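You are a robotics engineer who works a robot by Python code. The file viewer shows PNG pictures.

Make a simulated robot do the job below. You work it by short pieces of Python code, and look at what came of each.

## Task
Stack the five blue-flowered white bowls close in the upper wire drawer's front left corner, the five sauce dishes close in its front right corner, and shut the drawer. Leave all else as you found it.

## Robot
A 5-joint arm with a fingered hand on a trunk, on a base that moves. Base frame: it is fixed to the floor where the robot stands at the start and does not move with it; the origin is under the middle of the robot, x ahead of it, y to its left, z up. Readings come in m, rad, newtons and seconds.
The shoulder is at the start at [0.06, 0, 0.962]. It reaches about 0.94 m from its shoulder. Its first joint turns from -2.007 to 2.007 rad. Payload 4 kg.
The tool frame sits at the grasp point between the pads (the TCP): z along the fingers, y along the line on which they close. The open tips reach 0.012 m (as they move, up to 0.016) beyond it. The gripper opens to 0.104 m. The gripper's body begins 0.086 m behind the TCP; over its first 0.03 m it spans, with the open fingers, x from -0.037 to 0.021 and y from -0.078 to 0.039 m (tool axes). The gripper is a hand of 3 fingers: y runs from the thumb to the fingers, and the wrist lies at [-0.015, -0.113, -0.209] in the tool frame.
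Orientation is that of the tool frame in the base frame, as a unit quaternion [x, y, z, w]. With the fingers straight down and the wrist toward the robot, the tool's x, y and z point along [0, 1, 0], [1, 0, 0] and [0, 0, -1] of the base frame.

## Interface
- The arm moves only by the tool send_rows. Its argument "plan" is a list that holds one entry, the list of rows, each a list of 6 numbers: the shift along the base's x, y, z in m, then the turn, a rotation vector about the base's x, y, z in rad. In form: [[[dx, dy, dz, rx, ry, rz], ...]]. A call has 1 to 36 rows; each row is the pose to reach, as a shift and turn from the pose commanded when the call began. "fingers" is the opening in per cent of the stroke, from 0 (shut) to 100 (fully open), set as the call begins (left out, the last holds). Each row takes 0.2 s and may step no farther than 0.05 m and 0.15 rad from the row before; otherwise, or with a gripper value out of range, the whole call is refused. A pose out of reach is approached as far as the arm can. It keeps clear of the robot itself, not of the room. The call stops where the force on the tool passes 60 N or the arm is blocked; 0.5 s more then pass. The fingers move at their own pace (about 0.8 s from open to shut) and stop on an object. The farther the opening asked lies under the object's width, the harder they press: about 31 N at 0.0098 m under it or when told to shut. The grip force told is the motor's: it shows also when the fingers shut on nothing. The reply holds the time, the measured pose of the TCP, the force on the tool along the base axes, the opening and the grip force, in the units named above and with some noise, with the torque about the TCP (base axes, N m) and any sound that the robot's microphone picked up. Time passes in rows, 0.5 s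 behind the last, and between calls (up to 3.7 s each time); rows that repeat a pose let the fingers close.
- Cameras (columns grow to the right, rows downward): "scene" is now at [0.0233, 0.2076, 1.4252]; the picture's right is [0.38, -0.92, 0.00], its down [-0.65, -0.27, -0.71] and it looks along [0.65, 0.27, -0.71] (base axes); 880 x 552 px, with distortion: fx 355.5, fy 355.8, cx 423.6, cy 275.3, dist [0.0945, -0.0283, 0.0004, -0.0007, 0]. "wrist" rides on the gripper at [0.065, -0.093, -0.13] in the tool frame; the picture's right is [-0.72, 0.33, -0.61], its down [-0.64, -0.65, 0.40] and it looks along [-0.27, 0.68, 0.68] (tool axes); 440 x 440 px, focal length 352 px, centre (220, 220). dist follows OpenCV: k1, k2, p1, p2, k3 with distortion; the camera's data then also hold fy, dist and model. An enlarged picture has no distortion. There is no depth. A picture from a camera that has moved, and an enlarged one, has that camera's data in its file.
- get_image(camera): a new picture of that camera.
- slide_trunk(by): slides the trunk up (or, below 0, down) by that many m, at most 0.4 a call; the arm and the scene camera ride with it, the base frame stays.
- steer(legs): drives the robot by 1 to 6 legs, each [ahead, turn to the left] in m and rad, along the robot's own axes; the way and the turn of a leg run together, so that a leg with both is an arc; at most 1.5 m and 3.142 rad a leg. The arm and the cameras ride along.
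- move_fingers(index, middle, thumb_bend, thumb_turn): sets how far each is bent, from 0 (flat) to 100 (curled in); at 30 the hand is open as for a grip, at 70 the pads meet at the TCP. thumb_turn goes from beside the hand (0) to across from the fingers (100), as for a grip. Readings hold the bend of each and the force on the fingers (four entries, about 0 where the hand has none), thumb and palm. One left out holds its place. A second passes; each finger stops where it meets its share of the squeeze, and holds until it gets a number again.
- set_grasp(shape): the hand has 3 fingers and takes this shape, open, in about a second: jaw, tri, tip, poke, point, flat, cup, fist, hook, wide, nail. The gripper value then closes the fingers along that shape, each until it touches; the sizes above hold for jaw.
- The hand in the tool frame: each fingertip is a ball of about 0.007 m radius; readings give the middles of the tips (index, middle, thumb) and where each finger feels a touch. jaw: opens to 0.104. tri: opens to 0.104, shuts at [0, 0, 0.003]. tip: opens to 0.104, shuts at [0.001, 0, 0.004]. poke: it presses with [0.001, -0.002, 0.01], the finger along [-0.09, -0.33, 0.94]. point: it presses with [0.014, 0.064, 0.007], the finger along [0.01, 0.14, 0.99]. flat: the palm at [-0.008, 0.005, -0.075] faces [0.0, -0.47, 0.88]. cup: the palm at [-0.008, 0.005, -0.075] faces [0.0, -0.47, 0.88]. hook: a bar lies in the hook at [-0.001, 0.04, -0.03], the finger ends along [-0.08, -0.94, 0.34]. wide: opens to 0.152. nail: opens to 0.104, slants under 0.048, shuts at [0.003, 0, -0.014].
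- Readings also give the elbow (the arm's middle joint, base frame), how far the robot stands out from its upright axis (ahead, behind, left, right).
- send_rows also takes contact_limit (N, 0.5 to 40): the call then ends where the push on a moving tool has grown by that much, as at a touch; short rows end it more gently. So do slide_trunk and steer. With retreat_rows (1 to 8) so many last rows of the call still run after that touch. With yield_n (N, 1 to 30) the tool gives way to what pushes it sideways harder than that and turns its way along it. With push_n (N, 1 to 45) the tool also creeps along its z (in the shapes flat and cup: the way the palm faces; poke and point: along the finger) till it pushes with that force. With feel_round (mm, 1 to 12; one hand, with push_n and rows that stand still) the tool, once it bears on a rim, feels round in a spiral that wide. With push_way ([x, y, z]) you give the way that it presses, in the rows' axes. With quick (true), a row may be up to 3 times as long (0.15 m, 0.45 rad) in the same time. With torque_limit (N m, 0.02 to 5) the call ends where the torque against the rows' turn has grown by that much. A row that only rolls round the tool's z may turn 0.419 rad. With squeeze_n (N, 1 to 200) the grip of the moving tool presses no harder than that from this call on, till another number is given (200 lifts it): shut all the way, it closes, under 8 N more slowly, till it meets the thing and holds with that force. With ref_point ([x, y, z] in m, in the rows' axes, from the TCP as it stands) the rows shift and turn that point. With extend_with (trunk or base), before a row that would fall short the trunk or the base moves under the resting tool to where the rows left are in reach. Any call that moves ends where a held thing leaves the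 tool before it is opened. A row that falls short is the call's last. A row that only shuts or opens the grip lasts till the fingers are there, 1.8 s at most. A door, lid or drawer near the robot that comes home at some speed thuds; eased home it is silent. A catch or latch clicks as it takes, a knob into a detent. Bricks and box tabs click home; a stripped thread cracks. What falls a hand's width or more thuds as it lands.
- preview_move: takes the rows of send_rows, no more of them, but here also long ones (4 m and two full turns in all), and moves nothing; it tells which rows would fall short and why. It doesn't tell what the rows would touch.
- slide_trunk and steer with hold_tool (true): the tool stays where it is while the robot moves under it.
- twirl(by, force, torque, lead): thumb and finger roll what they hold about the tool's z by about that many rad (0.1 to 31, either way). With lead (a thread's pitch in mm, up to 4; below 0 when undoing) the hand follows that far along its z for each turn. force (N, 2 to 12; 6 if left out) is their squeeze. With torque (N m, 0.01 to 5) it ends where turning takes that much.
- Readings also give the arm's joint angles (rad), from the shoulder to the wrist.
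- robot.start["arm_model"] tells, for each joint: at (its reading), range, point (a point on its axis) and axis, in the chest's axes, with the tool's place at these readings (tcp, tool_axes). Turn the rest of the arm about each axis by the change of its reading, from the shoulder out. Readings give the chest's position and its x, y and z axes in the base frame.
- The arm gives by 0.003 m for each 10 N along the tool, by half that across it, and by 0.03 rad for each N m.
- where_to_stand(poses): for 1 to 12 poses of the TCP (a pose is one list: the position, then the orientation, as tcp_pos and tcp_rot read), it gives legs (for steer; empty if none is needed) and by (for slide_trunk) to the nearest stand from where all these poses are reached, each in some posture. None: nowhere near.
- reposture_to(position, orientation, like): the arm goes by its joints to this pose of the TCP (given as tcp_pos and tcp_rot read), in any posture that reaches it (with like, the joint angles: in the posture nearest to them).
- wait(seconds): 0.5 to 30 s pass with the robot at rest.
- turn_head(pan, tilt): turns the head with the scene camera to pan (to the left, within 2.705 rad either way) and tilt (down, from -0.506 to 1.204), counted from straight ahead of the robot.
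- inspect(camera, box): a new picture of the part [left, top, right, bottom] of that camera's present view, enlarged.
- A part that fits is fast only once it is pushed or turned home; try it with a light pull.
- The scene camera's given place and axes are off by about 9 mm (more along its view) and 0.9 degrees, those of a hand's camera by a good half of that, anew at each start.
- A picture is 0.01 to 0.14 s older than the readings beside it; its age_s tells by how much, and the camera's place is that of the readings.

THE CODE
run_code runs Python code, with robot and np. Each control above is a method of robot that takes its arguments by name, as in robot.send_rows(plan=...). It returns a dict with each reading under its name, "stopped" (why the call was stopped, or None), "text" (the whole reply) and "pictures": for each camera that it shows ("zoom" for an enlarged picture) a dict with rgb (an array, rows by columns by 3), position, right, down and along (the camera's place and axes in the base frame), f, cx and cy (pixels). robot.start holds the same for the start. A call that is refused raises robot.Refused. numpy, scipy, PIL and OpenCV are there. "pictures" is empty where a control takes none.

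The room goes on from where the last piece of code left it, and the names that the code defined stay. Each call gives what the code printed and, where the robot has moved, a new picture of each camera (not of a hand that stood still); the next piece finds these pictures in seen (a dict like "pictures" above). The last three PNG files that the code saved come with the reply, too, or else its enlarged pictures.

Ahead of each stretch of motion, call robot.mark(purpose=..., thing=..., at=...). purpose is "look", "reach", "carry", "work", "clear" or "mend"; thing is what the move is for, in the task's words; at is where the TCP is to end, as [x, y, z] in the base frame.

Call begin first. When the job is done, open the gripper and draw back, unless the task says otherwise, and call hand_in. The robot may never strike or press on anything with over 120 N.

Request:
begin()

```text
The code runs in /workdir/runs/start0.
clock: 0.0
tcp_pos: [0.3679, 0.2325, 0.7454]
tcp_rot: [0.465, 0.885, 0.001, -0.003]
force: [0.1, 0.7, -0.4]
torque: [0.0, -0.02, -0.01]
width: 0.1038
grip_force: 0.0
shape: jaw
bend: [30.0, 30.0, 30.0, 97.0]
finger forces: [0.1, 0.1, 0.0, 0.0, 0.1, 0.0]
fingertips: [[0.0056, 0.0581, 0.0024], [-0.011, 0.0597, 0.0042], [0.0007, -0.059, 0.0015]]
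joint angles: [-0.609, 0.269, 0.0, 2.559, 0.0, -0.332, 0.007]
elbow: [0.1653, 0.0719, 1.2791]
trunk travel left (down, up): [-0.475, 0.515]
robot x, y, heading: [0.0007, 0.0034, -0.003]
stands out: [0.441, 0.286, 0.326, 0.326]
chest position: [-0.0, 0.0005, 0.9615]
chest axes: [[1.0, 0.0, 0.0], [0.0, 1.0, -0.0001], [0.0, 0.0001, 1.0]]
head pan, tilt: [0.393, 0.787]
at 0 s; pictures: scene, wrist
```

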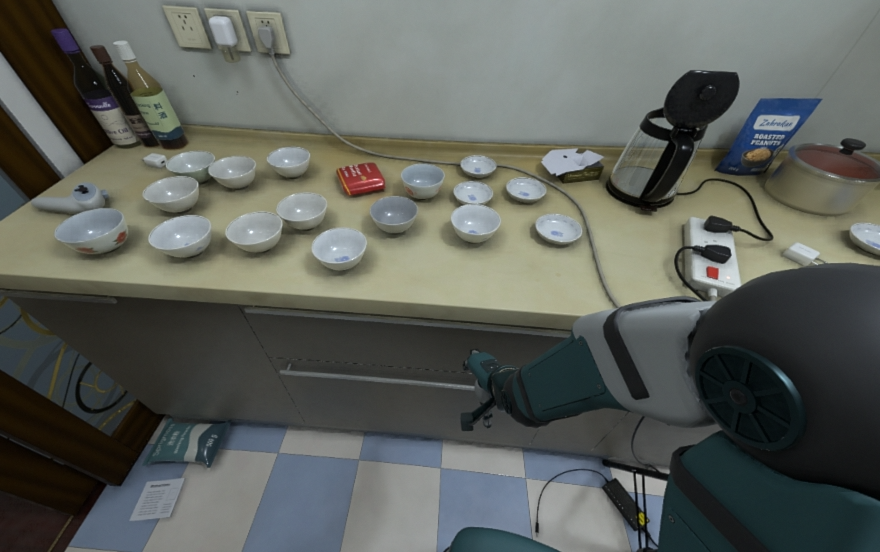

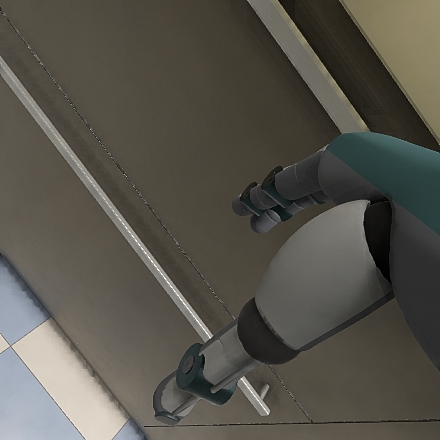

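```python
import json
s=robot.start
for k,v in s.items():
    if k not in('pictures',): print(k, v)
for c,p in s['pictures'].items():
    print(c,{k:v for k,v in p.items() if k!='rgb'})
from PIL import Image
def zoom(box,name,cam='scene'):
    r=robot.inspect(camera=cam,box=box)
    p=r['pictures']['zoom']
    Image.fromarray(p['rgb']).save(name)
    return p
z1=zoom([20,120,260,290],'z1.png')
z2=zoom([200,120,440,290],'z2.png')
z3=zoom([380,120,620,290],'z3.png')
print({k:v for k,v in z1.items() if k!='rgb'}, z1['rgb'].shape)
```

```text
stopped None
text clock: 0.0
tcp_pos: [0.3679, 0.2325, 0.7454]
tcp_rot: [0.465, 0.885, 0.001, -0.003]
force: [0.1, 0.7, -0.4]
torque: [0.0, -0.02, -0.01]
width: 0.1038
grip_force: 0.0
shape: jaw
bend: [30.0, 30.0, 30.0, 97.0]
finger forces: [0.1, 0.1, 0.0, 0.0, 0.1, 0.0]
fingertips: [[0.0056, 0.0581, 0.0024], [-0.011, 0.0597, 0.0042], [0.0007, -0.059, 0.0015]]
joint angles: [-0.609, 0.269, 0.0, 2.559, 0.0, -0.332, 0.007]
elbow: [0.1653, 0.0719, 1.2791]
trunk travel left (down, up): [-0.475, 0.515]
robot x, y, heading: [0.0007, 0.0034, -0.003]
stands out: [0.441, 0.286, 0.326, 0.326]
chest position: [-0.0, 0.0005, 0.9615]
chest axes: [[1.0, 0.0, 0.0], [0.0, 1.0, -0.0001], [0.0, 0.0001, 1.0]]
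head pan, tilt: [0.393, 0.787]
clock 0.0
tcp_pos [0.3679, 0.2325, 0.7454]
tcp_rot [0.465, 0.885, 0.001, -0.003]
force [0.1, 0.7, -0.4]
torque [0.0, -0.02, -0.01]
width 0.1038
grip_force 0.0
shape jaw
bend [30.0, 30.0, 30.0, 97.0]
finger forces [0.1, 0.1, 0.0, 0.0, 0.1, 0.0]
fingertips [[0.0056, 0.0581, 0.0024], [-0.011, 0.0597, 0.0042], [0.0007, -0.059, 0.0015]]
joint angles [-0.609, 0.269, 0.0, 2.559, 0.0, -0.332, 0.007]
elbow [0.1653, 0.0719, 1.2791]
trunk travel left (down, up) [-0.475, 0.515]
robot x, y, heading [0.0007, 0.0034, -0.003]
stands out [0.441, 0.286, 0.326, 0.326]
chest position [-0.0, 0.0005, 0.9615]
chest axes [[1.0, 0.0, 0.0], [0.0, 1.0, -0.0001], [0.0, 0.0001, 1.0]]
head pan, tilt [0.393, 0.787]
arm_model {'at': [-0.60842, 0.26896, 0.0, 2.55865, 0.0, -0.33179, 0.00698], 'range': [[-1.95477, 1.95477], [-0.31416, 2.70526], [0.0, 0.0], [0.03491, 2.56563], [0.0, 0.0], [-2.00713, 2.00713], [-3.00197, 3.00197]], 'point': [[0.06, -0.0001, -0.0999], [0.06, -0.0001, 0.0001], [0.0822, 0.0153, 0.0982], [0.1635, 0.0719, 0.3173], [0.2214, 0.1123, 0.2209], [0.2826, 0.1549, -0.0084], [0.3171, 0.179, -0.0643]], 'axis': [[0.0, 0.0001, -1.0], [-0.5716, 0.8205, 0.0001], [0.0, 0.0, 0.0], [-0.5716, 0.8205, 0.0001], [0.0, 0.0, 0.0], [-0.5716, 0.8205, 0.0001], [0.4938, 0.3441, -0.7986]], 'slides': [False, False, False, False, False, False, False], 'tcp': [0.367, 0.2324, -0.2176], 'tool_axes': [[-0.567, 0.8237, 0.0043], [0.8237, 0.567, 0.0001], [-0.0024, 0.0036, -1.0]]}
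scene {'position': array([0.0233, 0.2076, 1.4252]), 'right': array([ 3.828e-01, -9.238e-01,  1.000e-04]), 'down': array([-0.6548, -0.2714, -0.7054]), 'along': array([ 0.6517,  0.2699, -0.7088]), 'f': 355.5, 'cx': 423.6, 'cy': 275.3, 'fy': 355.8, 'dist': array([ 0.0945, -0.0283,  0.0004, -0.0007,  0.    ]), 'model': 'radial', 'age_s': 0.041}
wrist {'position': array([0.2526, 0.2327, 0.8748]), 'right': array([ 0.6779, -0.4102,  0.6102]), 'down': array([-0.1758, -0.8963, -0.4071]), 'along': array([ 0.7139,  0.1687, -0.6796]), 'f': 352.3, 'cx': 220.0, 'cy': 220.0, 'age_s': 0.051}
{'position': array([0.0233, 0.2076, 1.4252]), 'right': array([ 3.828e-01, -9.238e-01,  1.000e-04]), 'down': array([-0.6548, -0.2714, -0.7054]), 'along': array([ 0.6517,  0.2699, -0.7088]), 'f': 1182.9, 'cx': 1329.5, 'cy': 500.3, 'age_s': 0.041} (548, 880, 3)
at 0 s; pictures: z1.png, z2.png, z3.png
```

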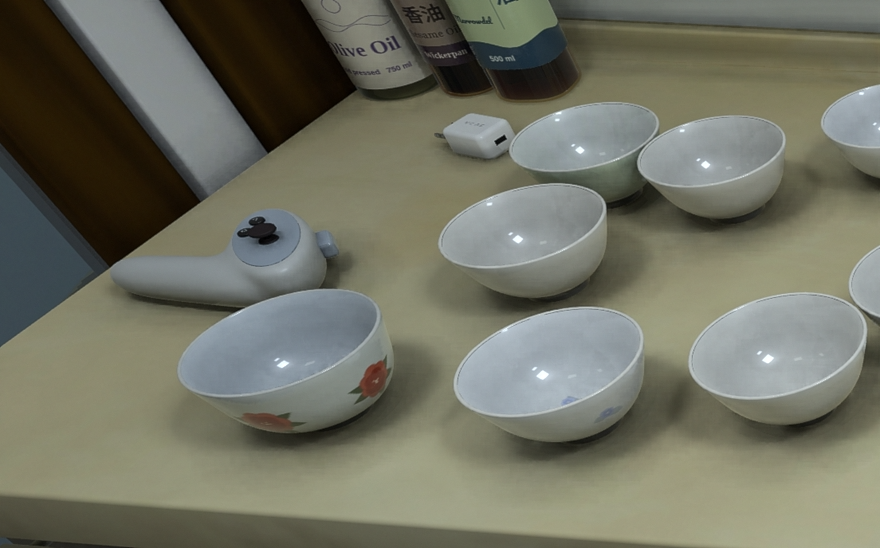

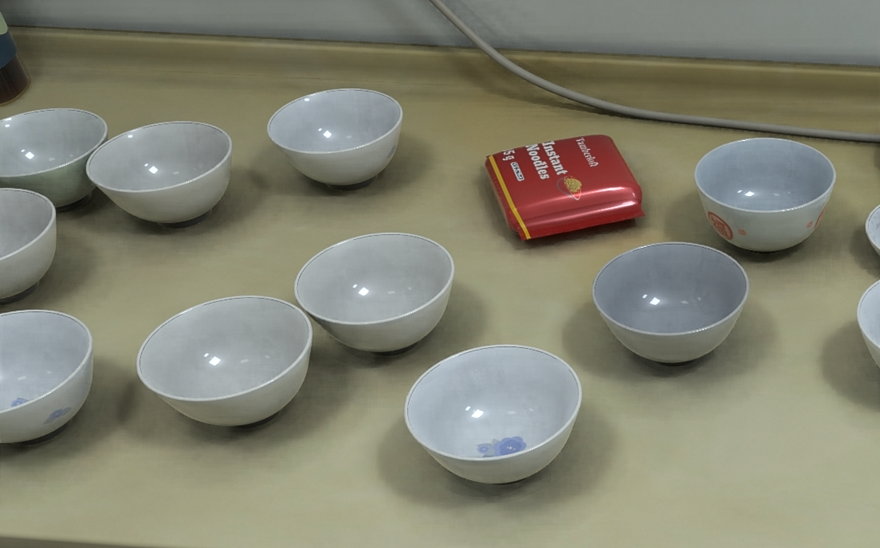

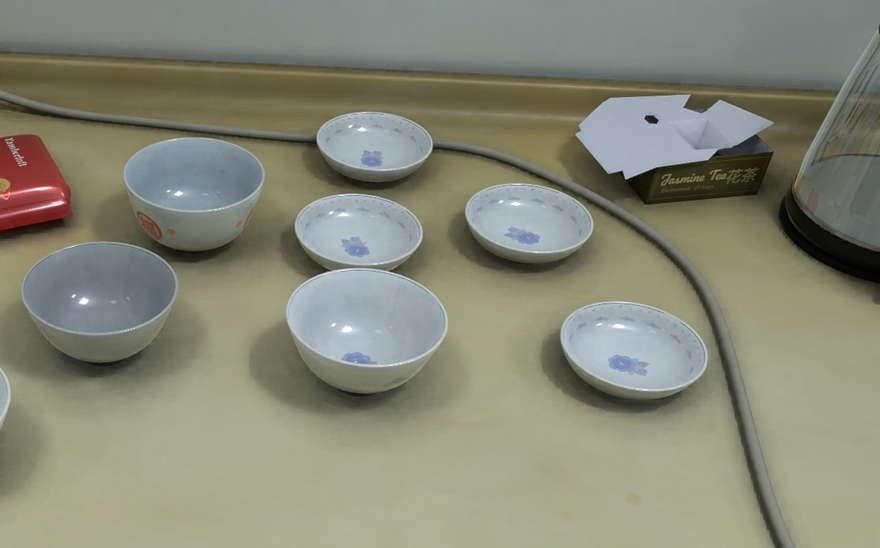

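```python
z1=zoom([240,130,340,195],'z1.png')
z2=zoom([130,135,270,225],'z2.png')
z3=zoom([740,140,880,280],'z3.png')
```

```text
at 0 s; pictures: z1.png, z2.png, z3.png
```

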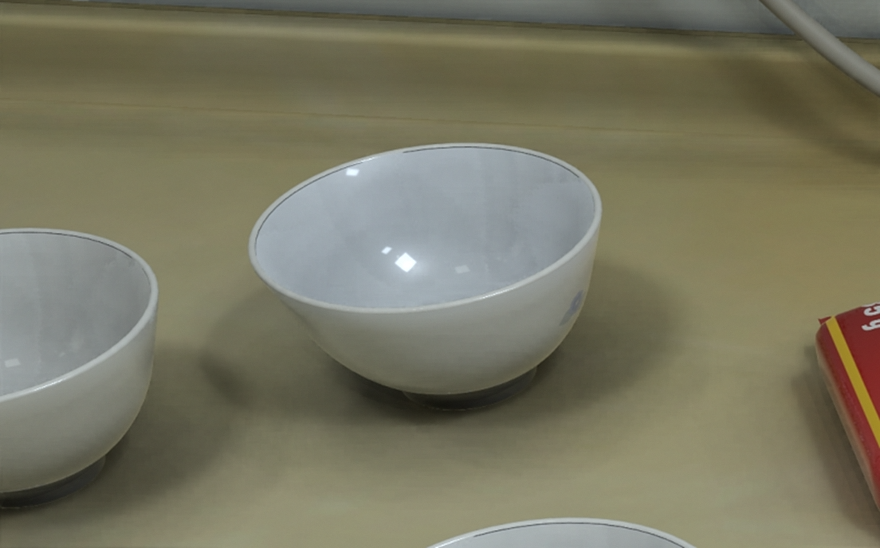

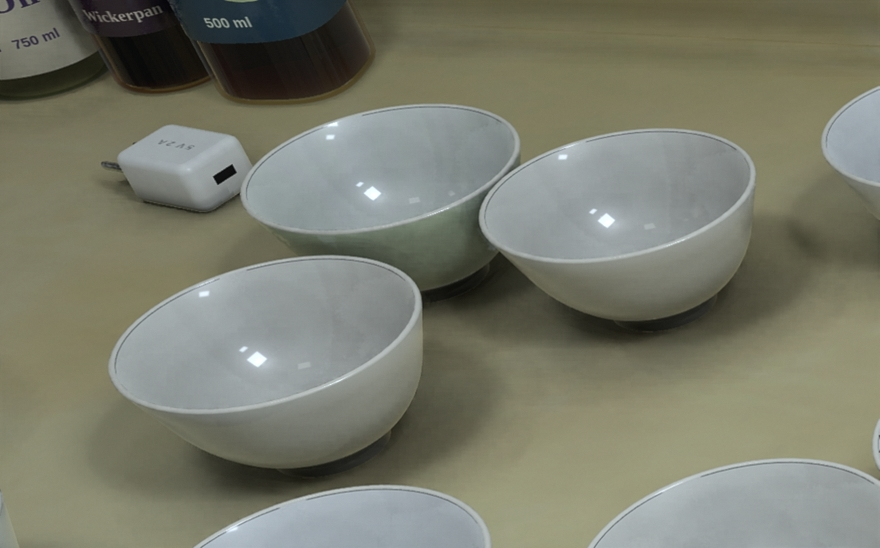

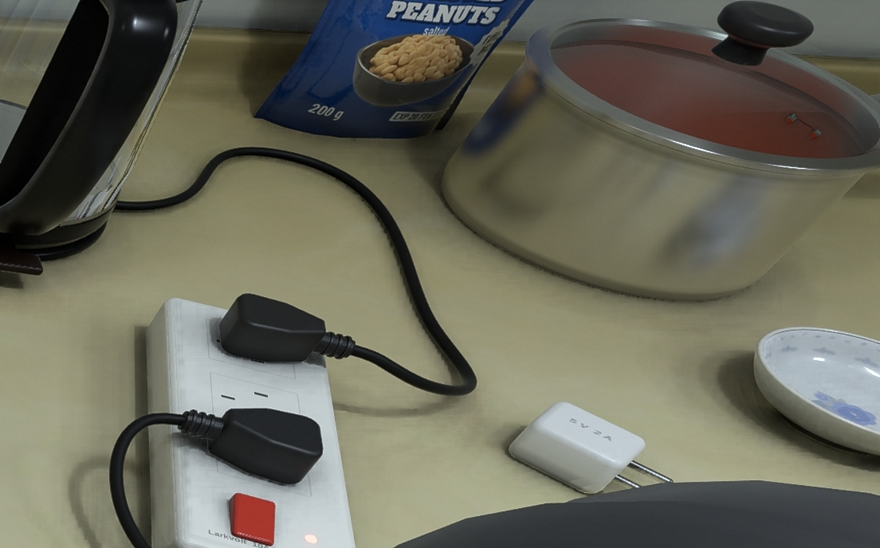

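```python
z1=zoom([210,280,450,440],'z1.png')
z2=zoom([420,280,660,470],'z2.png')
z3=zoom([210,180,350,270],'z3.png')
```

```text
at 0 s; pictures: z1.png, z2.png, z3.png
```

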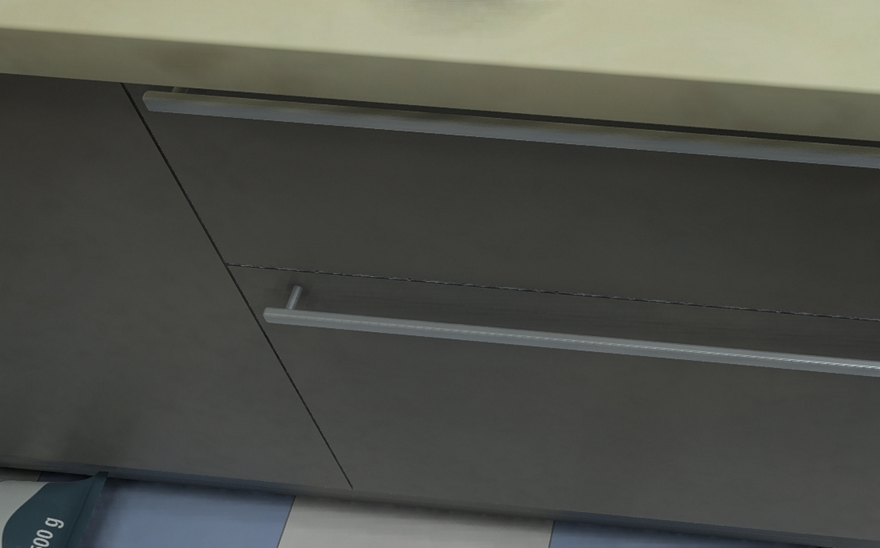

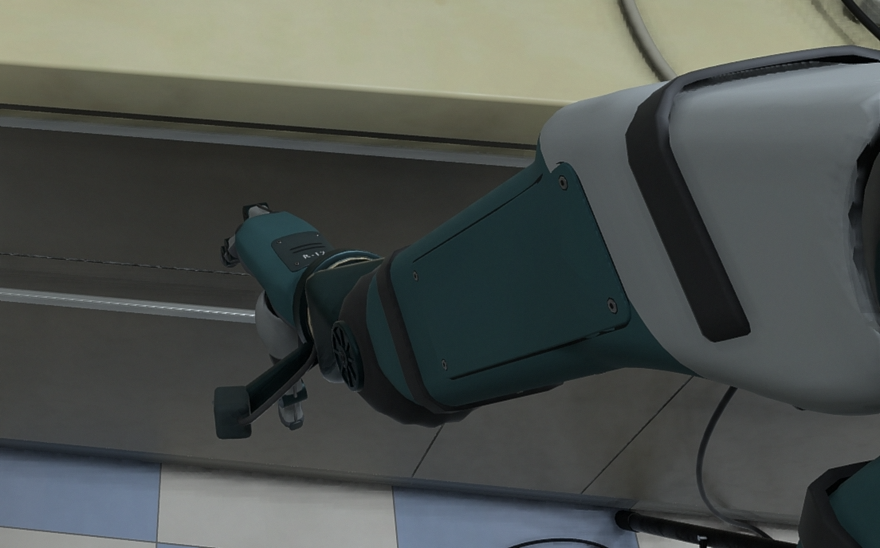

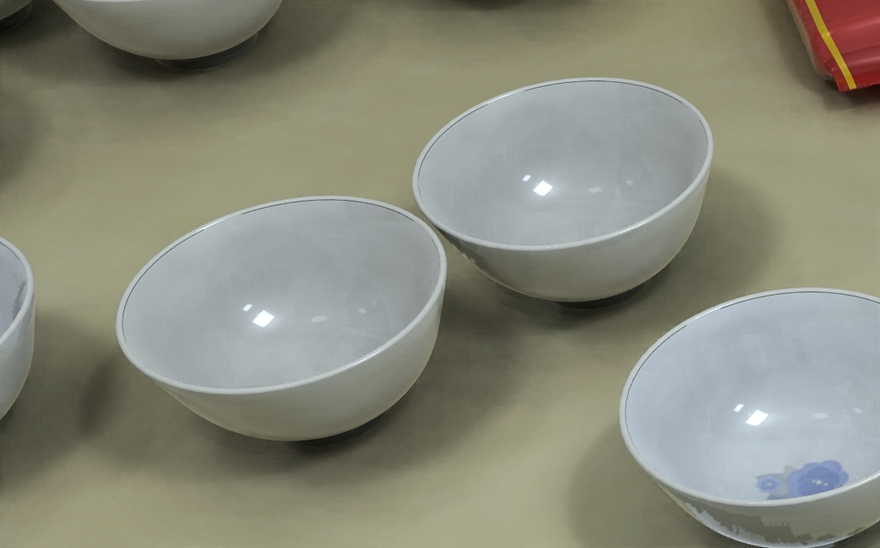

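```python
P0=robot.start['pictures']['scene']
robot.mark(purpose='look',thing='the fifth blue-flowered bowl and sauce dish',at=[0.368,0.2325,0.745])
r=robot.turn_head(pan=-0.6,tilt=0.65)
print(r['text'])
```

```text
clock: 1.7
tcp_pos: [0.3679, 0.2325, 0.7454]
tcp_rot: [0.465, 0.885, 0.001, -0.003]
force: [0.3, -0.1, 0.0]
torque: [-0.01, 0.04, 0.02]
width: 0.1038
grip_force: 0.0
shape: jaw
bend: [30.0, 30.0, 30.0, 97.0]
finger forces: [0.0, 0.0, 0.1, 0.0, 0.0, 0.0]
fingertips: [[0.0056, 0.0581, 0.0024], [-0.011, 0.0597, 0.0042], [0.0007, -0.059, 0.0015]]
joint angles: [-0.609, 0.269, 0.0, 2.559, 0.0, -0.332, 0.007]
elbow: [0.1653, 0.0719, 1.2791]
trunk travel left (down, up): [-0.475, 0.515]
robot x, y, heading: [0.0007, 0.0034, -0.003]
stands out: [0.441, 0.286, 0.326, 0.326]
chest position: [-0.0, 0.0005, 0.9615]
chest axes: [[1.0, 0.0, 0.0], [0.0, 1.0, -0.0001], [0.0, 0.0001, 1.0]]
head pan, tilt: [-0.6, 0.651]
at 2 s; pictures: scene, wrist
```

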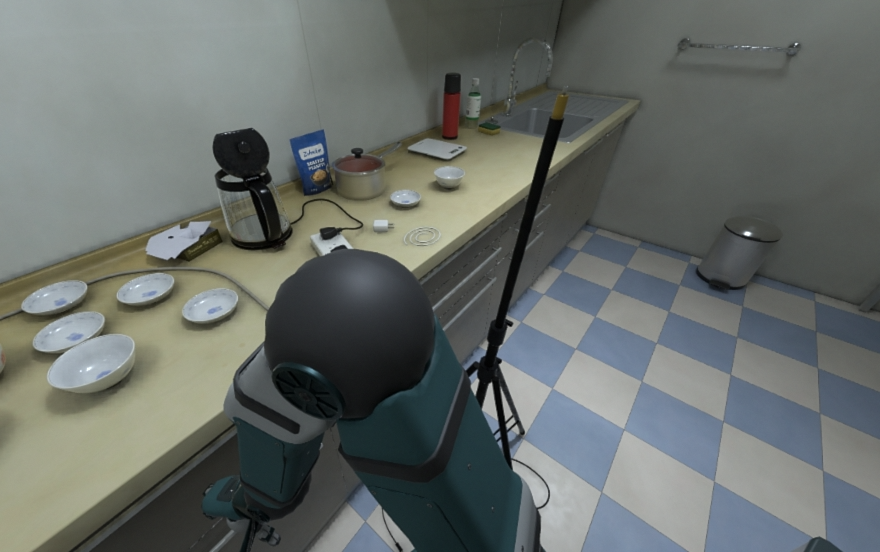

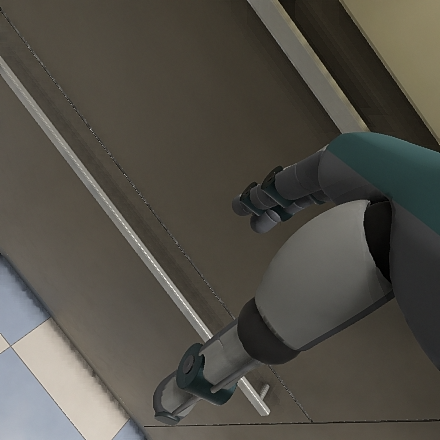

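```python
P1=seen['scene']
print({k:v for k,v in P1.items() if k!='rgb'})
z1=zoom([370,150,490,230],'z1.png')
z2=zoom([360,300,680,552],'z2.png')
z3=zoom([400,40,660,200],'z3.png')
```

```text
{'position': array([0.02  , 0.1183, 1.438 ]), 'right': array([-5.646e-01, -8.253e-01,  1.000e-04]), 'down': array([-0.5   ,  0.3419, -0.7957]), 'along': array([ 0.6567, -0.4493, -0.6057]), 'f': 355.5, 'cx': 423.6, 'cy': 275.3, 'fy': 355.8, 'dist': array([ 0.0945, -0.0283,  0.0004, -0.0007,  0.    ]), 'model': 'radial', 'age_s': 0.036}
at 2 s; pictures: z1.png, z2.png, z3.png
```

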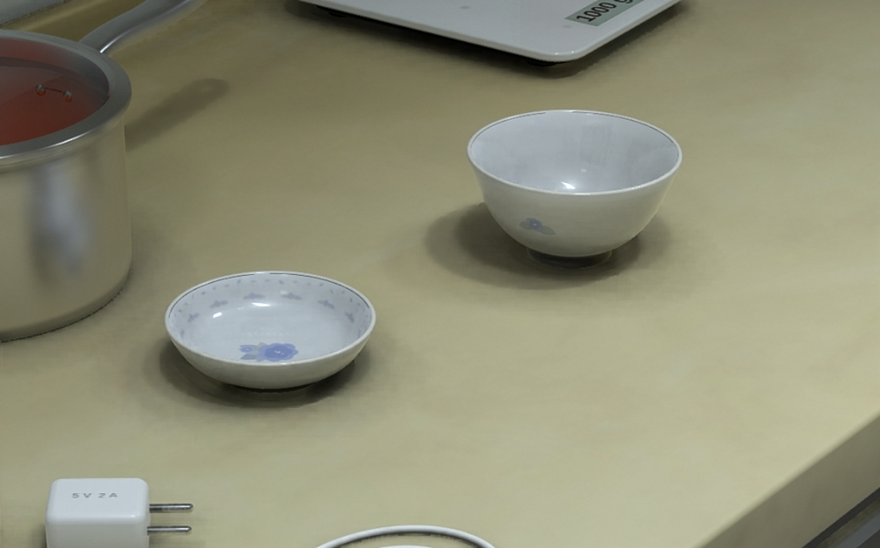

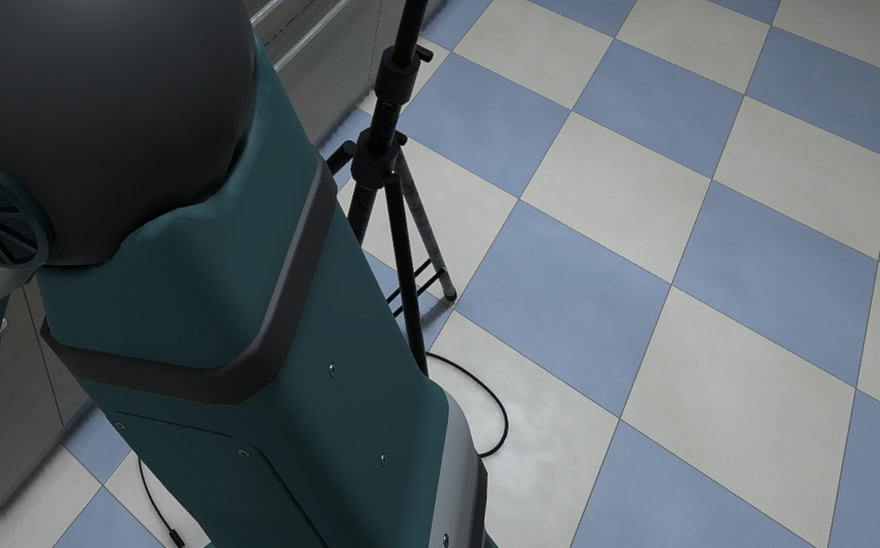

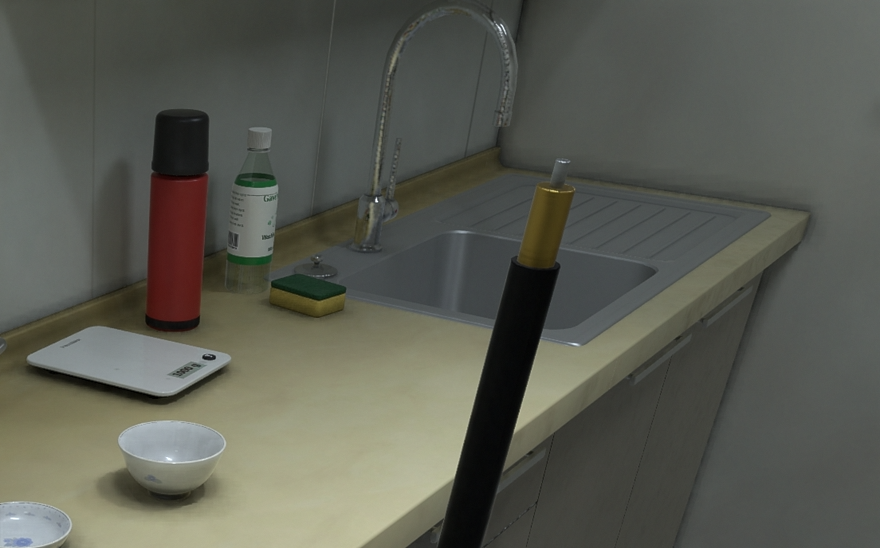

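```python
import cv2
from scipy.spatial.transform import Rotation as R
np.set_printoptions(precision=4,suppress=True,linewidth=160)
def ray(p,u,v):
    f=p['f']; fy=p.get('fy',f)
    if p.get('dist') is not None:
        K=np.array([[f,0,p['cx']],[0,fy,p['cy']],[0,0,1.]])
        xy=cv2.undistortPointsIter(np.array([[[u,v]]],float),K,np.array(p['dist'],float),None,None,(3,50,1e-9))[0,0]
    else: xy=np.array([(u-p['cx'])/f,(v-p['cy'])/fy])
    d=xy[0]*np.array(p['right'])+xy[1]*np.array(p['down'])+np.array(p['along'])
    return np.array(p['position'],float),d/np.linalg.norm(d)
def onp(p,u,v,val,ax=2):
    o,d=ray(p,u,v); return o+d*(val-o[ax])/d[ax]
def proj(p,X):
    X=np.atleast_2d(X)-np.array(p['position'])
    x=X@np.array(p['right']);y=X@np.array(p['down']);z=X@np.array(p['along'])
    x=x/z;y=y/z
    if p.get('dist') is not None:
        k1,k2,p1,p2,k3=p['dist'];r2=x*x+y*y;g=1+k1*r2+k2*r2**2+k3*r2**3
        x,y=x*g+2*p1*x*y+p2*(r2+2*x*x),y*g+p1*(r2+2*y*y)+2*p2*x*y
    return np.stack([p['cx']+p['f']*x,p['cy']+p.get('fy',p['f'])*y],1)
def tri(*obs):
    A=np.zeros((3,3));b=np.zeros(3);rs=[]
    for p,u,v in obs:
        o,d=ray(p,u,v);M=np.eye(3)-np.outer(d,d);A+=M;b+=M@o;rs.append((o,M))
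    X=np.linalg.solve(A,b)
    return X,[round(float(np.linalg.norm(M@(X-o))),4) for o,M in rs]
W0=robot.start['pictures']['wrist']
print('floor line',onp(P0,165,417,0),onp(P0,400,436,0),onp(P0,600,458,0))
for z in (0.8,0.85,0.9):
    print(z,'edge',onp(P0,2,273,z),onp(P0,300,296,z),onp(P0,570,316,z),onp(P1,639,99,z),onp(P1,430,262,z),onp(P1,100,482,z),'back',onp(P0,300,140,z))
print('dish',tri((P0,558,230),(P1,210,306)),tri((P0,526,189),(P1,146,289)),tri((P0,866,237),(P1,405,198)))
print('tripod feet',onp(P1,522,433,0),onp(P0,604,462,0))
for x in (0.45,0.5,0.55):
    print(x,'h',onp(P0,245,311,x,0),onp(P0,565,335,x,0),onp(P0,280,372,x,0),onp(P0,470,388,x,0),'|',onp(W0,266,412,x,0),onp(W0,0,66,x,0),'|',onp(W0,262,0,x,0),onp(W0,355,130,x,0))
```

```text
floor line [0.2248 1.3855 0.    ] [0.4926 0.5001 0.    ] [ 0.712 -0.205  0.   ]
0.8 edge [0.2308 1.353  0.8   ] [0.4259 0.6846 0.8   ] [0.605  0.1002 0.8   ] [ 1.6078 -2.9429  0.8   ] [ 0.7569 -0.41    0.8   ] [0.552  0.3881 0.8   ] back [1.095  1.1668 0.8   ]
0.85 edge [0.2142 1.2614 0.85  ] [0.3937 0.6465 0.85  ] [0.5584 0.1088 0.85  ] [ 1.4834 -2.703   0.85  ] [ 0.6991 -0.3686  0.85  ] [0.5103 0.3669 0.85  ] back [1.0093 1.0901 0.85  ]
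0.9 edge [0.1976 1.1698 0.9   ] [0.3615 0.6083 0.9   ] [0.5119 0.1174 0.9   ] [ 1.3589 -2.4631  0.9   ] [ 0.6414 -0.3272  0.9   ] [0.4686 0.3458 0.9   ] back [0.9236 1.0134 0.9   ]
dish (array([0.8315, 0.1702, 0.8569]), [0.0026, 0.0026]) (array([0.9982, 0.284 , 0.852 ]), [0.0001, 0.0001]) (array([ 1.5655, -0.8179,  0.5864]), [0.0069, 0.0069])
tripod feet [ 0.4545 -0.6755  0.    ] [ 0.7037 -0.2185  0.    ]
0.45 h [0.45   0.9519 0.5943] [0.45   0.1234 0.9175] [0.45   0.9446 0.2517] [0.45   0.2639 0.6252] | [0.45   0.1284 0.6452] [0.45   0.6715 0.4006] | [0.45   0.381  0.7978] [0.45   0.2793 0.8086]
0.5 h [0.5    1.0392 0.497 ] [0.5    0.1136 0.858 ] [0.5    1.031  0.1141] [0.5    0.2705 0.5315] | [0.5    0.102  0.5871] [0.5    0.7826 0.2804] | [0.5    0.4186 0.7783] [0.5    0.2911 0.7918]
0.55 h [0.55   1.1264 0.3996] [0.55   0.1037 0.7985] [ 0.55    1.1173 -0.0234] [0.55   0.2771 0.4377] | [0.55   0.0756 0.5289] [0.55   0.8937 0.1603] | [0.55   0.4561 0.7589] [0.55   0.3029 0.775 ]
at 2 s; pictures: none, as the robot has not moved
```

```python
TH=np.radians(17.0)
def setTH(t):
    global TH,U,V,C
    TH=t;U=np.array([np.cos(t),np.sin(t),0]);V=np.array([-np.sin(t),np.cos(t),0]);C=np.stack([U,V,[0,0,1.]])
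setTH(TH)
def uv(X): return C@np.array(X)
def xy(X): return C.T@np.array(X)
def onu(p,a,b,u):
    o,d=ray(p,a,b);o=uv(o);d=uv(d);return o+d*(u-o[0])/d[0]
def crop(p,box,s,name,gain=1.0,grid=20):
    im=Image.fromarray(np.clip(p['rgb'].astype(float)*gain,0,255).astype(np.uint8)).crop(box)
    im=im.resize((int(im.width*s),int(im.height*s)),Image.BICUBIC)
    a=np.array(im)
    if grid:
        for x in range((box[0]//grid+1)*grid,box[2],grid):
            X=int((x-box[0]+.5)*s);cv2.line(a,(X,0),(X,8),(255,255,0),1);cv2.putText(a,str(x),(X-10,20),0,0.35,(255,255,0),1)
        for y in range((box[1]//grid+1)*grid,box[3],grid):
            Y=int((y-box[1]+.5)*s);cv2.line(a,(0,Y),(8,Y),(255,255,0),1);cv2.putText(a,str(y),(10,Y+4),0,0.35,(255,255,0),1)
    Image.fromarray(a).save(name)
crop(W0,(220,0,440,220),4,'a.png',1.5)
crop(P0,(220,280,420,440),5,'b.png',1.5)
crop(P0,(440,290,680,552),4,'c.png',1.3)
```

```text
at 2 s; pictures: a.png, b.png, c.png
```

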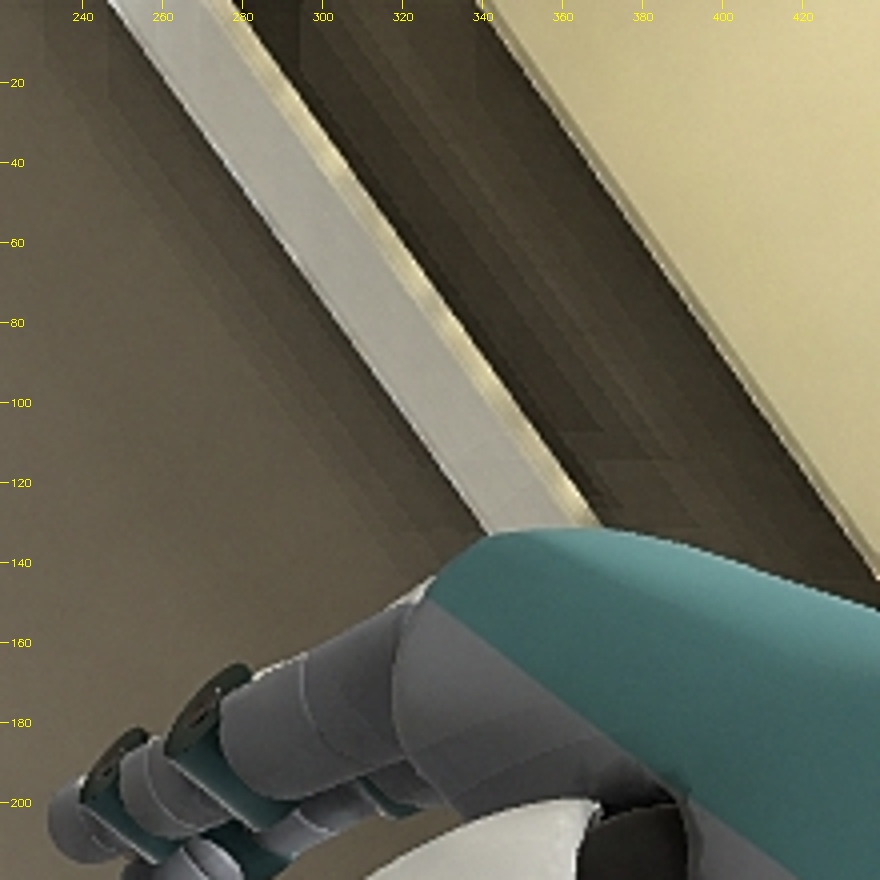

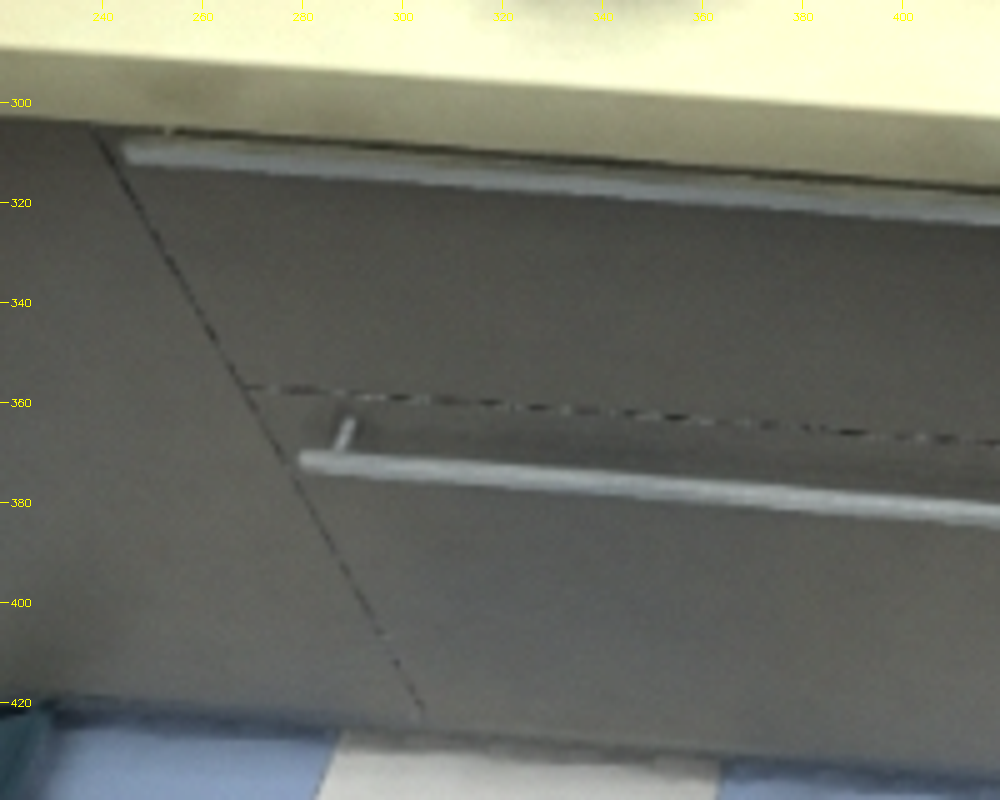

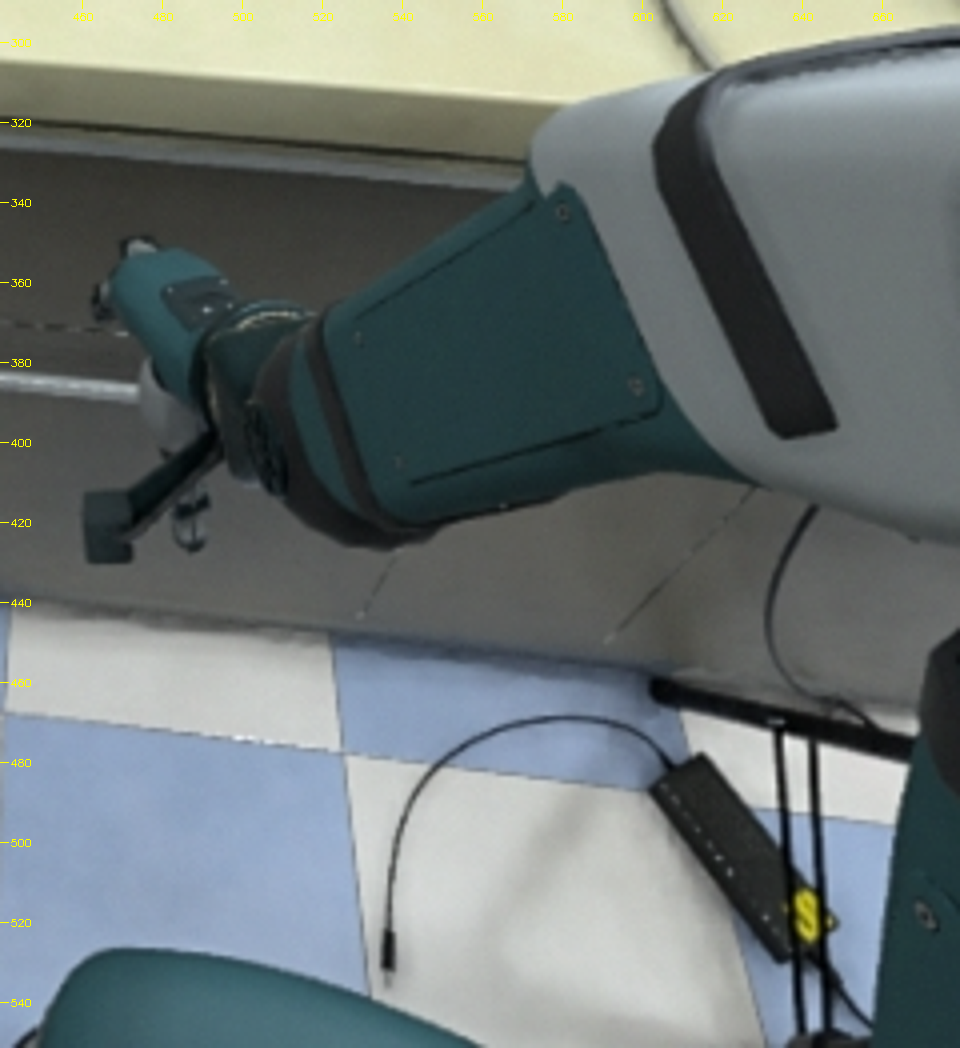

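```python
def lineuz(*obs):
    A=[];b=[]
    for p,a,c in obs:
        o,d=ray(p,a,c);o=uv(o);d=uv(d);n=np.array([-d[2],d[0]]);n/=np.linalg.norm(n)
        A.append(n);b.append(n@o[[0,2]])
    A=np.array(A);b=np.array(b);x=np.linalg.lstsq(A,b,rcond=None)[0]
    return x,A@x-b
print('upper bar front-bottom',lineuz((P0,260,313),(P0,400,323.5),(P0,560,336.5),(W0,247,1),(W0,342,132)))
print('upper bar back-top',lineuz((P0,260,307.5),(P0,400,317.5),(W0,278,1),(W0,369,130)))
print('counter lower edge',lineuz((P0,230,303.5),(P0,400,315.5),(P0,560,329),(W0,339,1),(W0,439,144)))
print('seam',lineuz((P0,280,357.5),(P0,400,366.5),(W0,20,22),(W0,312,420)))
print('lower bar',lineuz((P0,290,372),(P0,400,381),(W0,2,70),(W0,264,410)))
for nm,a in dict(seamL=(268,357),seamLtop=(238,305),seamLbot=(304,422),seamRbot=(529,444),seamR=(538,428),seam2=(591,450)).items(): print(nm,onu(P0,*a,0.59))
print('W seam R',onu(W0,313,422,0.59))
for nm,(p,a,b) in dict(foot1=(P0,604,462),plug=(P0,536,533),cordtop=(P0,580,469),brick=(P0,612,482),brick2=(P0,642,525),foot2=(P1,522,433),cord2=(P1,549,495),bag=(P0,210,468),paper=(P0,170,515),
   t1=(P0,525,478),t2=(P0,441,467),t3=(P0,358,460),t4=(P0,276,454)).items(): print(nm,uv(onp(p,a,b,0.0)))
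```

```text
upper bar front-bottom (array([0.563 , 0.7831]), array([-0.0006,  0.0004,  0.0002,  0.0008, -0.0008]))
upper bar back-top (array([0.5681, 0.7975]), array([-0.    ,  0.    ,  0.0003, -0.0003]))
counter lower edge (array([0.5471, 0.8307]), array([-0.0005, -0.0004,  0.001 ,  0.0003, -0.0003]))
seam (array([0.6115, 0.515 ]), array([ 0.0002, -0.0003, -0.0017,  0.0017]))
lower bar (array([0.6214, 0.4145]), array([-0.0008,  0.0002,  0.0046, -0.0039]))
seamL [0.59   0.6747 0.55  ]
seamLtop [0.59   0.6762 0.7731]
seamLbot [0.59   0.6728 0.1235]
seamRbot [ 0.59   -0.1245  0.1258]
seamR [ 0.59   -0.1265  0.2588]
seam2 [ 0.59   -0.3232  0.1393]
W seam R [ 0.59   -0.1499  0.5374]
foot1 [ 0.609  -0.4147  0.    ]
plug [ 0.3714 -0.1429  0.    ]
cordtop [ 0.5752 -0.3244  0.    ]
brick [ 0.5471 -0.4242  0.    ]
brick2 [ 0.4334 -0.4828  0.    ]
foot2 [ 0.2371 -0.7789  0.    ]
cord2 [ 0.0618 -0.6293  0.    ]
bag [0.458  0.9922 0.    ]
paper [0.3173 1.0455 0.    ]
t1 [ 0.5233 -0.1268  0.    ]
t2 [0.5262 0.1706 0.    ]
t3 [0.5214 0.4752 0.    ]
t4 [0.5181 0.7799 0.    ]
at 2 s; pictures: none, as the robot has not moved
```

```python
robot.mark(purpose='look',thing='free floor for the base',at=[0.368,0.2325,0.745])
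r=robot.turn_head(pan=2.2,tilt=0.85)
P2=robot.get_image(camera='scene')['pictures']['scene']
```

```text
at 5 s; pictures: scene, wrist
```

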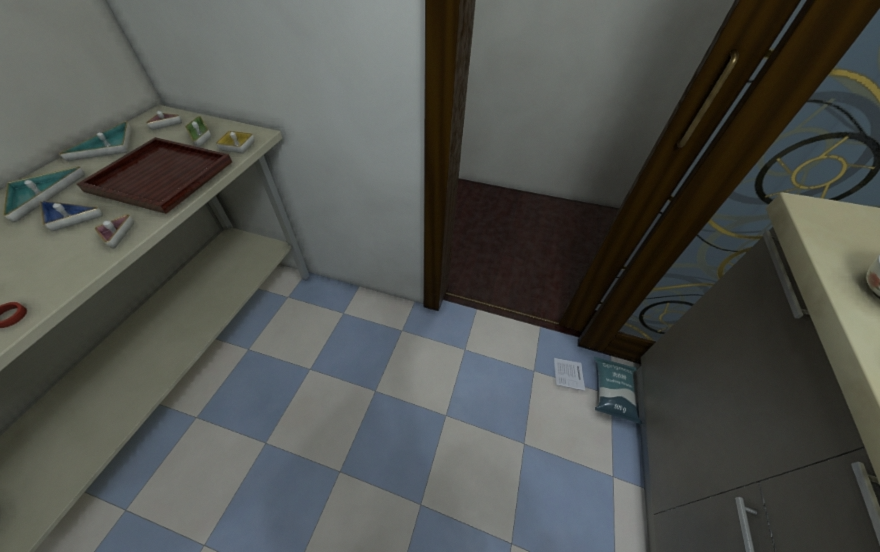

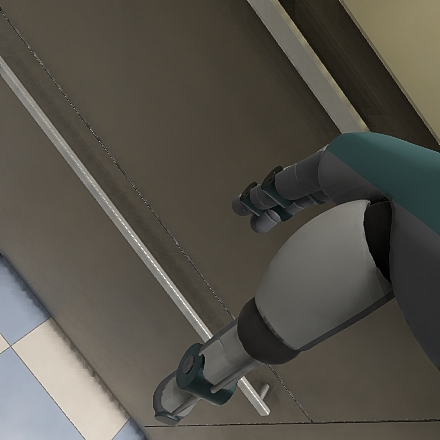

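```python
print({k:v for k,v in P2.items() if k!='rgb'})
for a in [(525,444),(446,416),(375,392),(309,368),(247,349),(422,505),(341,471),(266,443),(195,417),(612,477),(534,371),(465,349),(403,330)]: print(a,uv(onp(P2,*a,0)))
print('table',uv(onp(P2,281,133,0.75)),uv(onp(P2,0,360,0.75)),uv(onp(P2,306,279,0)))
for a in [(624,429),(604,491),(680,438),(643,372),(701,391),(578,349),(567,409),(757,462),(822,414)]: print(a,uv(onp(P1,*a,0)))
```

```text
{'position': array([-0.1109,  0.2432,  1.4198]), 'right': array([ 0.8093,  0.5875, -0.0001]), 'down': array([ 0.4407, -0.6072, -0.6611]), 'along': array([-0.3884,  0.5349, -0.7503]), 'f': 355.5, 'cx': 423.6, 'cy': 275.3, 'fy': 355.8, 'dist': array([ 0.0945, -0.0283,  0.0004, -0.0007,  0.    ]), 'model': 'radial', 'age_s': 0.042}
(525, 444) [0.1816 0.786  0.    ]
(446, 416) [-0.121   0.7844  0.    ]
(375, 392) [-0.4231  0.7819  0.    ]
(309, 368) [-0.7335  0.7897  0.    ]
(247, 349) [-1.0374  0.7857  0.    ]
(422, 505) [-0.1161  0.4853  0.    ]
(341, 471) [-0.4184  0.4872  0.    ]
(266, 443) [-0.7224  0.4841  0.    ]
(195, 417) [-1.0329  0.483   0.    ]
(612, 477) [0.4746 0.7834 0.    ]
(534, 371) [0.1786 1.0881 0.    ]
(465, 349) [-0.1233  1.0923  0.    ]
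(403, 330) [-0.4222  1.0944  0.    ]
table [-0.9589  1.3183  0.75  ] [-0.9375  0.3462  0.75  ] [-1.0142  1.224  -0.    ]
(624, 429) [-0.0774 -1.0656  0.    ]
(604, 491) [-0.0845 -0.7694  0.    ]
(680, 438) [-0.2562 -1.1687  0.    ]
(643, 372) [-0.068  -1.4286  0.    ]
(701, 391) [-0.2874 -1.4786  0.    ]
(578, 349) [ 0.2164 -1.3763  0.    ]
(567, 409) [ 0.1344 -1.0049  0.    ]
(757, 462) [-0.4903 -1.2463  0.    ]
(822, 414) [-0.6824 -1.6654  0.    ]
at 5 s; pictures: none, as the robot has not moved
```

```python
from scipy.optimize import least_squares
def corners(p,mask=None):
    rgb=p['rgb'].astype(np.float32)
    g=(rgb[...,2]-rgb[...,0])/(rgb.sum(2)+30)*3
    g=cv2.GaussianBlur(g,(0,0),1.0)
    gs=cv2.GaussianBlur(g,(0,0),2.5)
    gxx=cv2.Sobel(gs,cv2.CV_32F,2,0,ksize=3);gyy=cv2.Sobel(gs,cv2.CV_32F,0,2,ksize=3);gxy=cv2.Sobel(gs,cv2.CV_32F,1,1,ksize=3)
    s=gxy**2-gxx*gyy
    mx=cv2.dilate(s,np.ones((11,11)))
    ys,xs=np.where((s==mx)&(s>2e-4))
    out=[]
    for x,y in zip(xs,ys):
        if x<9 or y<9 or x>g.shape[1]-10 or y>g.shape[0]-10: continue
        a=np.linspace(0,2*np.pi,32,endpoint=False)
        ring=cv2.remap(g,(x+7*np.cos(a)).astype(np.float32)[None],(y+7*np.sin(a)).astype(np.float32)[None],cv2.INTER_LINEAR)[0]
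        if ring.max()-ring.min()<0.2 or ring.max()>0.6 or ring.min()<-0.2: continue
        b=ring>(ring.max()+ring.min())/2
        if (b!=np.roll(b,1)).sum()!=4 or (b!=np.roll(b,16)).sum()>6: continue
        c=cv2.cornerSubPix(g,np.array([[[x,y]]],np.float32),(5,5),(-1,-1),(3,40,0.01))[0,0]
        out.append(c)
    return np.array(out)
CS=[corners(p) for p in (P0,P1,P2)]
for i,(p,cs) in enumerate(zip((P0,P1,P2),CS)):
    a=p['rgb'].copy()
    for c in cs: cv2.circle(a,(int(round(c[0])),int(round(c[1]))),4,(255,0,0),1)
    Image.fromarray(a).save(f'c{i}.png')
    print(i,len(cs),[tuple(np.round(uv(onp(p,*c,0))[:2],3)) for c in cs][:40] and np.array([uv(onp(p,*c,0))[:2] for c in cs]).round(3).tolist())
```

```text
0 15 [[3.475, 3.044], [1.794, -1.794], [1.464, -1.153], [0.808, 1.743], [0.882, -0.033], [0.845, -0.069], [0.794, -0.162], [0.78, -0.113], [0.758, 0.013], [0.745, -0.921], [0.523, 0.775], [0.524, 0.473], [0.524, 0.173], [0.525, -0.128], [0.465, -0.567]]
1 40 [[1.37, -3.63], [0.538, -2.611], [0.237, -2.602], [0.541, -2.3], [-0.071, -2.596], [0.233, -2.294], [0.537, -1.991], [-0.071, -2.287], [0.231, -1.984], [0.535, -1.682], [-0.675, -2.585], [-0.374, -2.283], [-0.072, -1.98], [0.229, -1.678], [0.531, -1.374], [-0.675, -2.277], [-0.375, -1.975], [-0.074, -1.673], [0.227, -1.371], [0.545, -1.069], [-0.675, -1.972], [1.279, -0.342], [-0.375, -1.671], [-0.075, -1.368], [0.226, -1.066], [-0.675, -1.665], [0.892, -0.336], [-0.377, -1.366], [-0.076, -1.064], [0.223, -0.762], [-0.675, -1.362], [-0.377, -1.061], [-0.077, -0.76], [0.864, 0.011], [0.938, 0.087], [0.888, 0.064], [0.831, 0.032], [0.824, 0.049], [0.522, -0.157], [0.771, 0.048]]
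2 21 [[-3.054, 1.925], [1.715, 3.533], [1.883, 3.034], [0.951, 2.145], [-1.037, 1.093], [-0.732, 1.092], [0.682, 1.545], [-0.428, 1.091], [-1.033, 0.786], [-0.125, 1.091], [-0.728, 0.787], [0.177, 1.09], [-0.425, 0.787], [-0.123, 0.786], [-1.029, 0.484], [-0.725, 0.485], [0.178, 0.786], [-0.423, 0.485], [0.476, 0.786], [-0.123, 0.485], [-1.024, 0.181]]
at 5 s; pictures: c0.png, c1.png, c2.png
```

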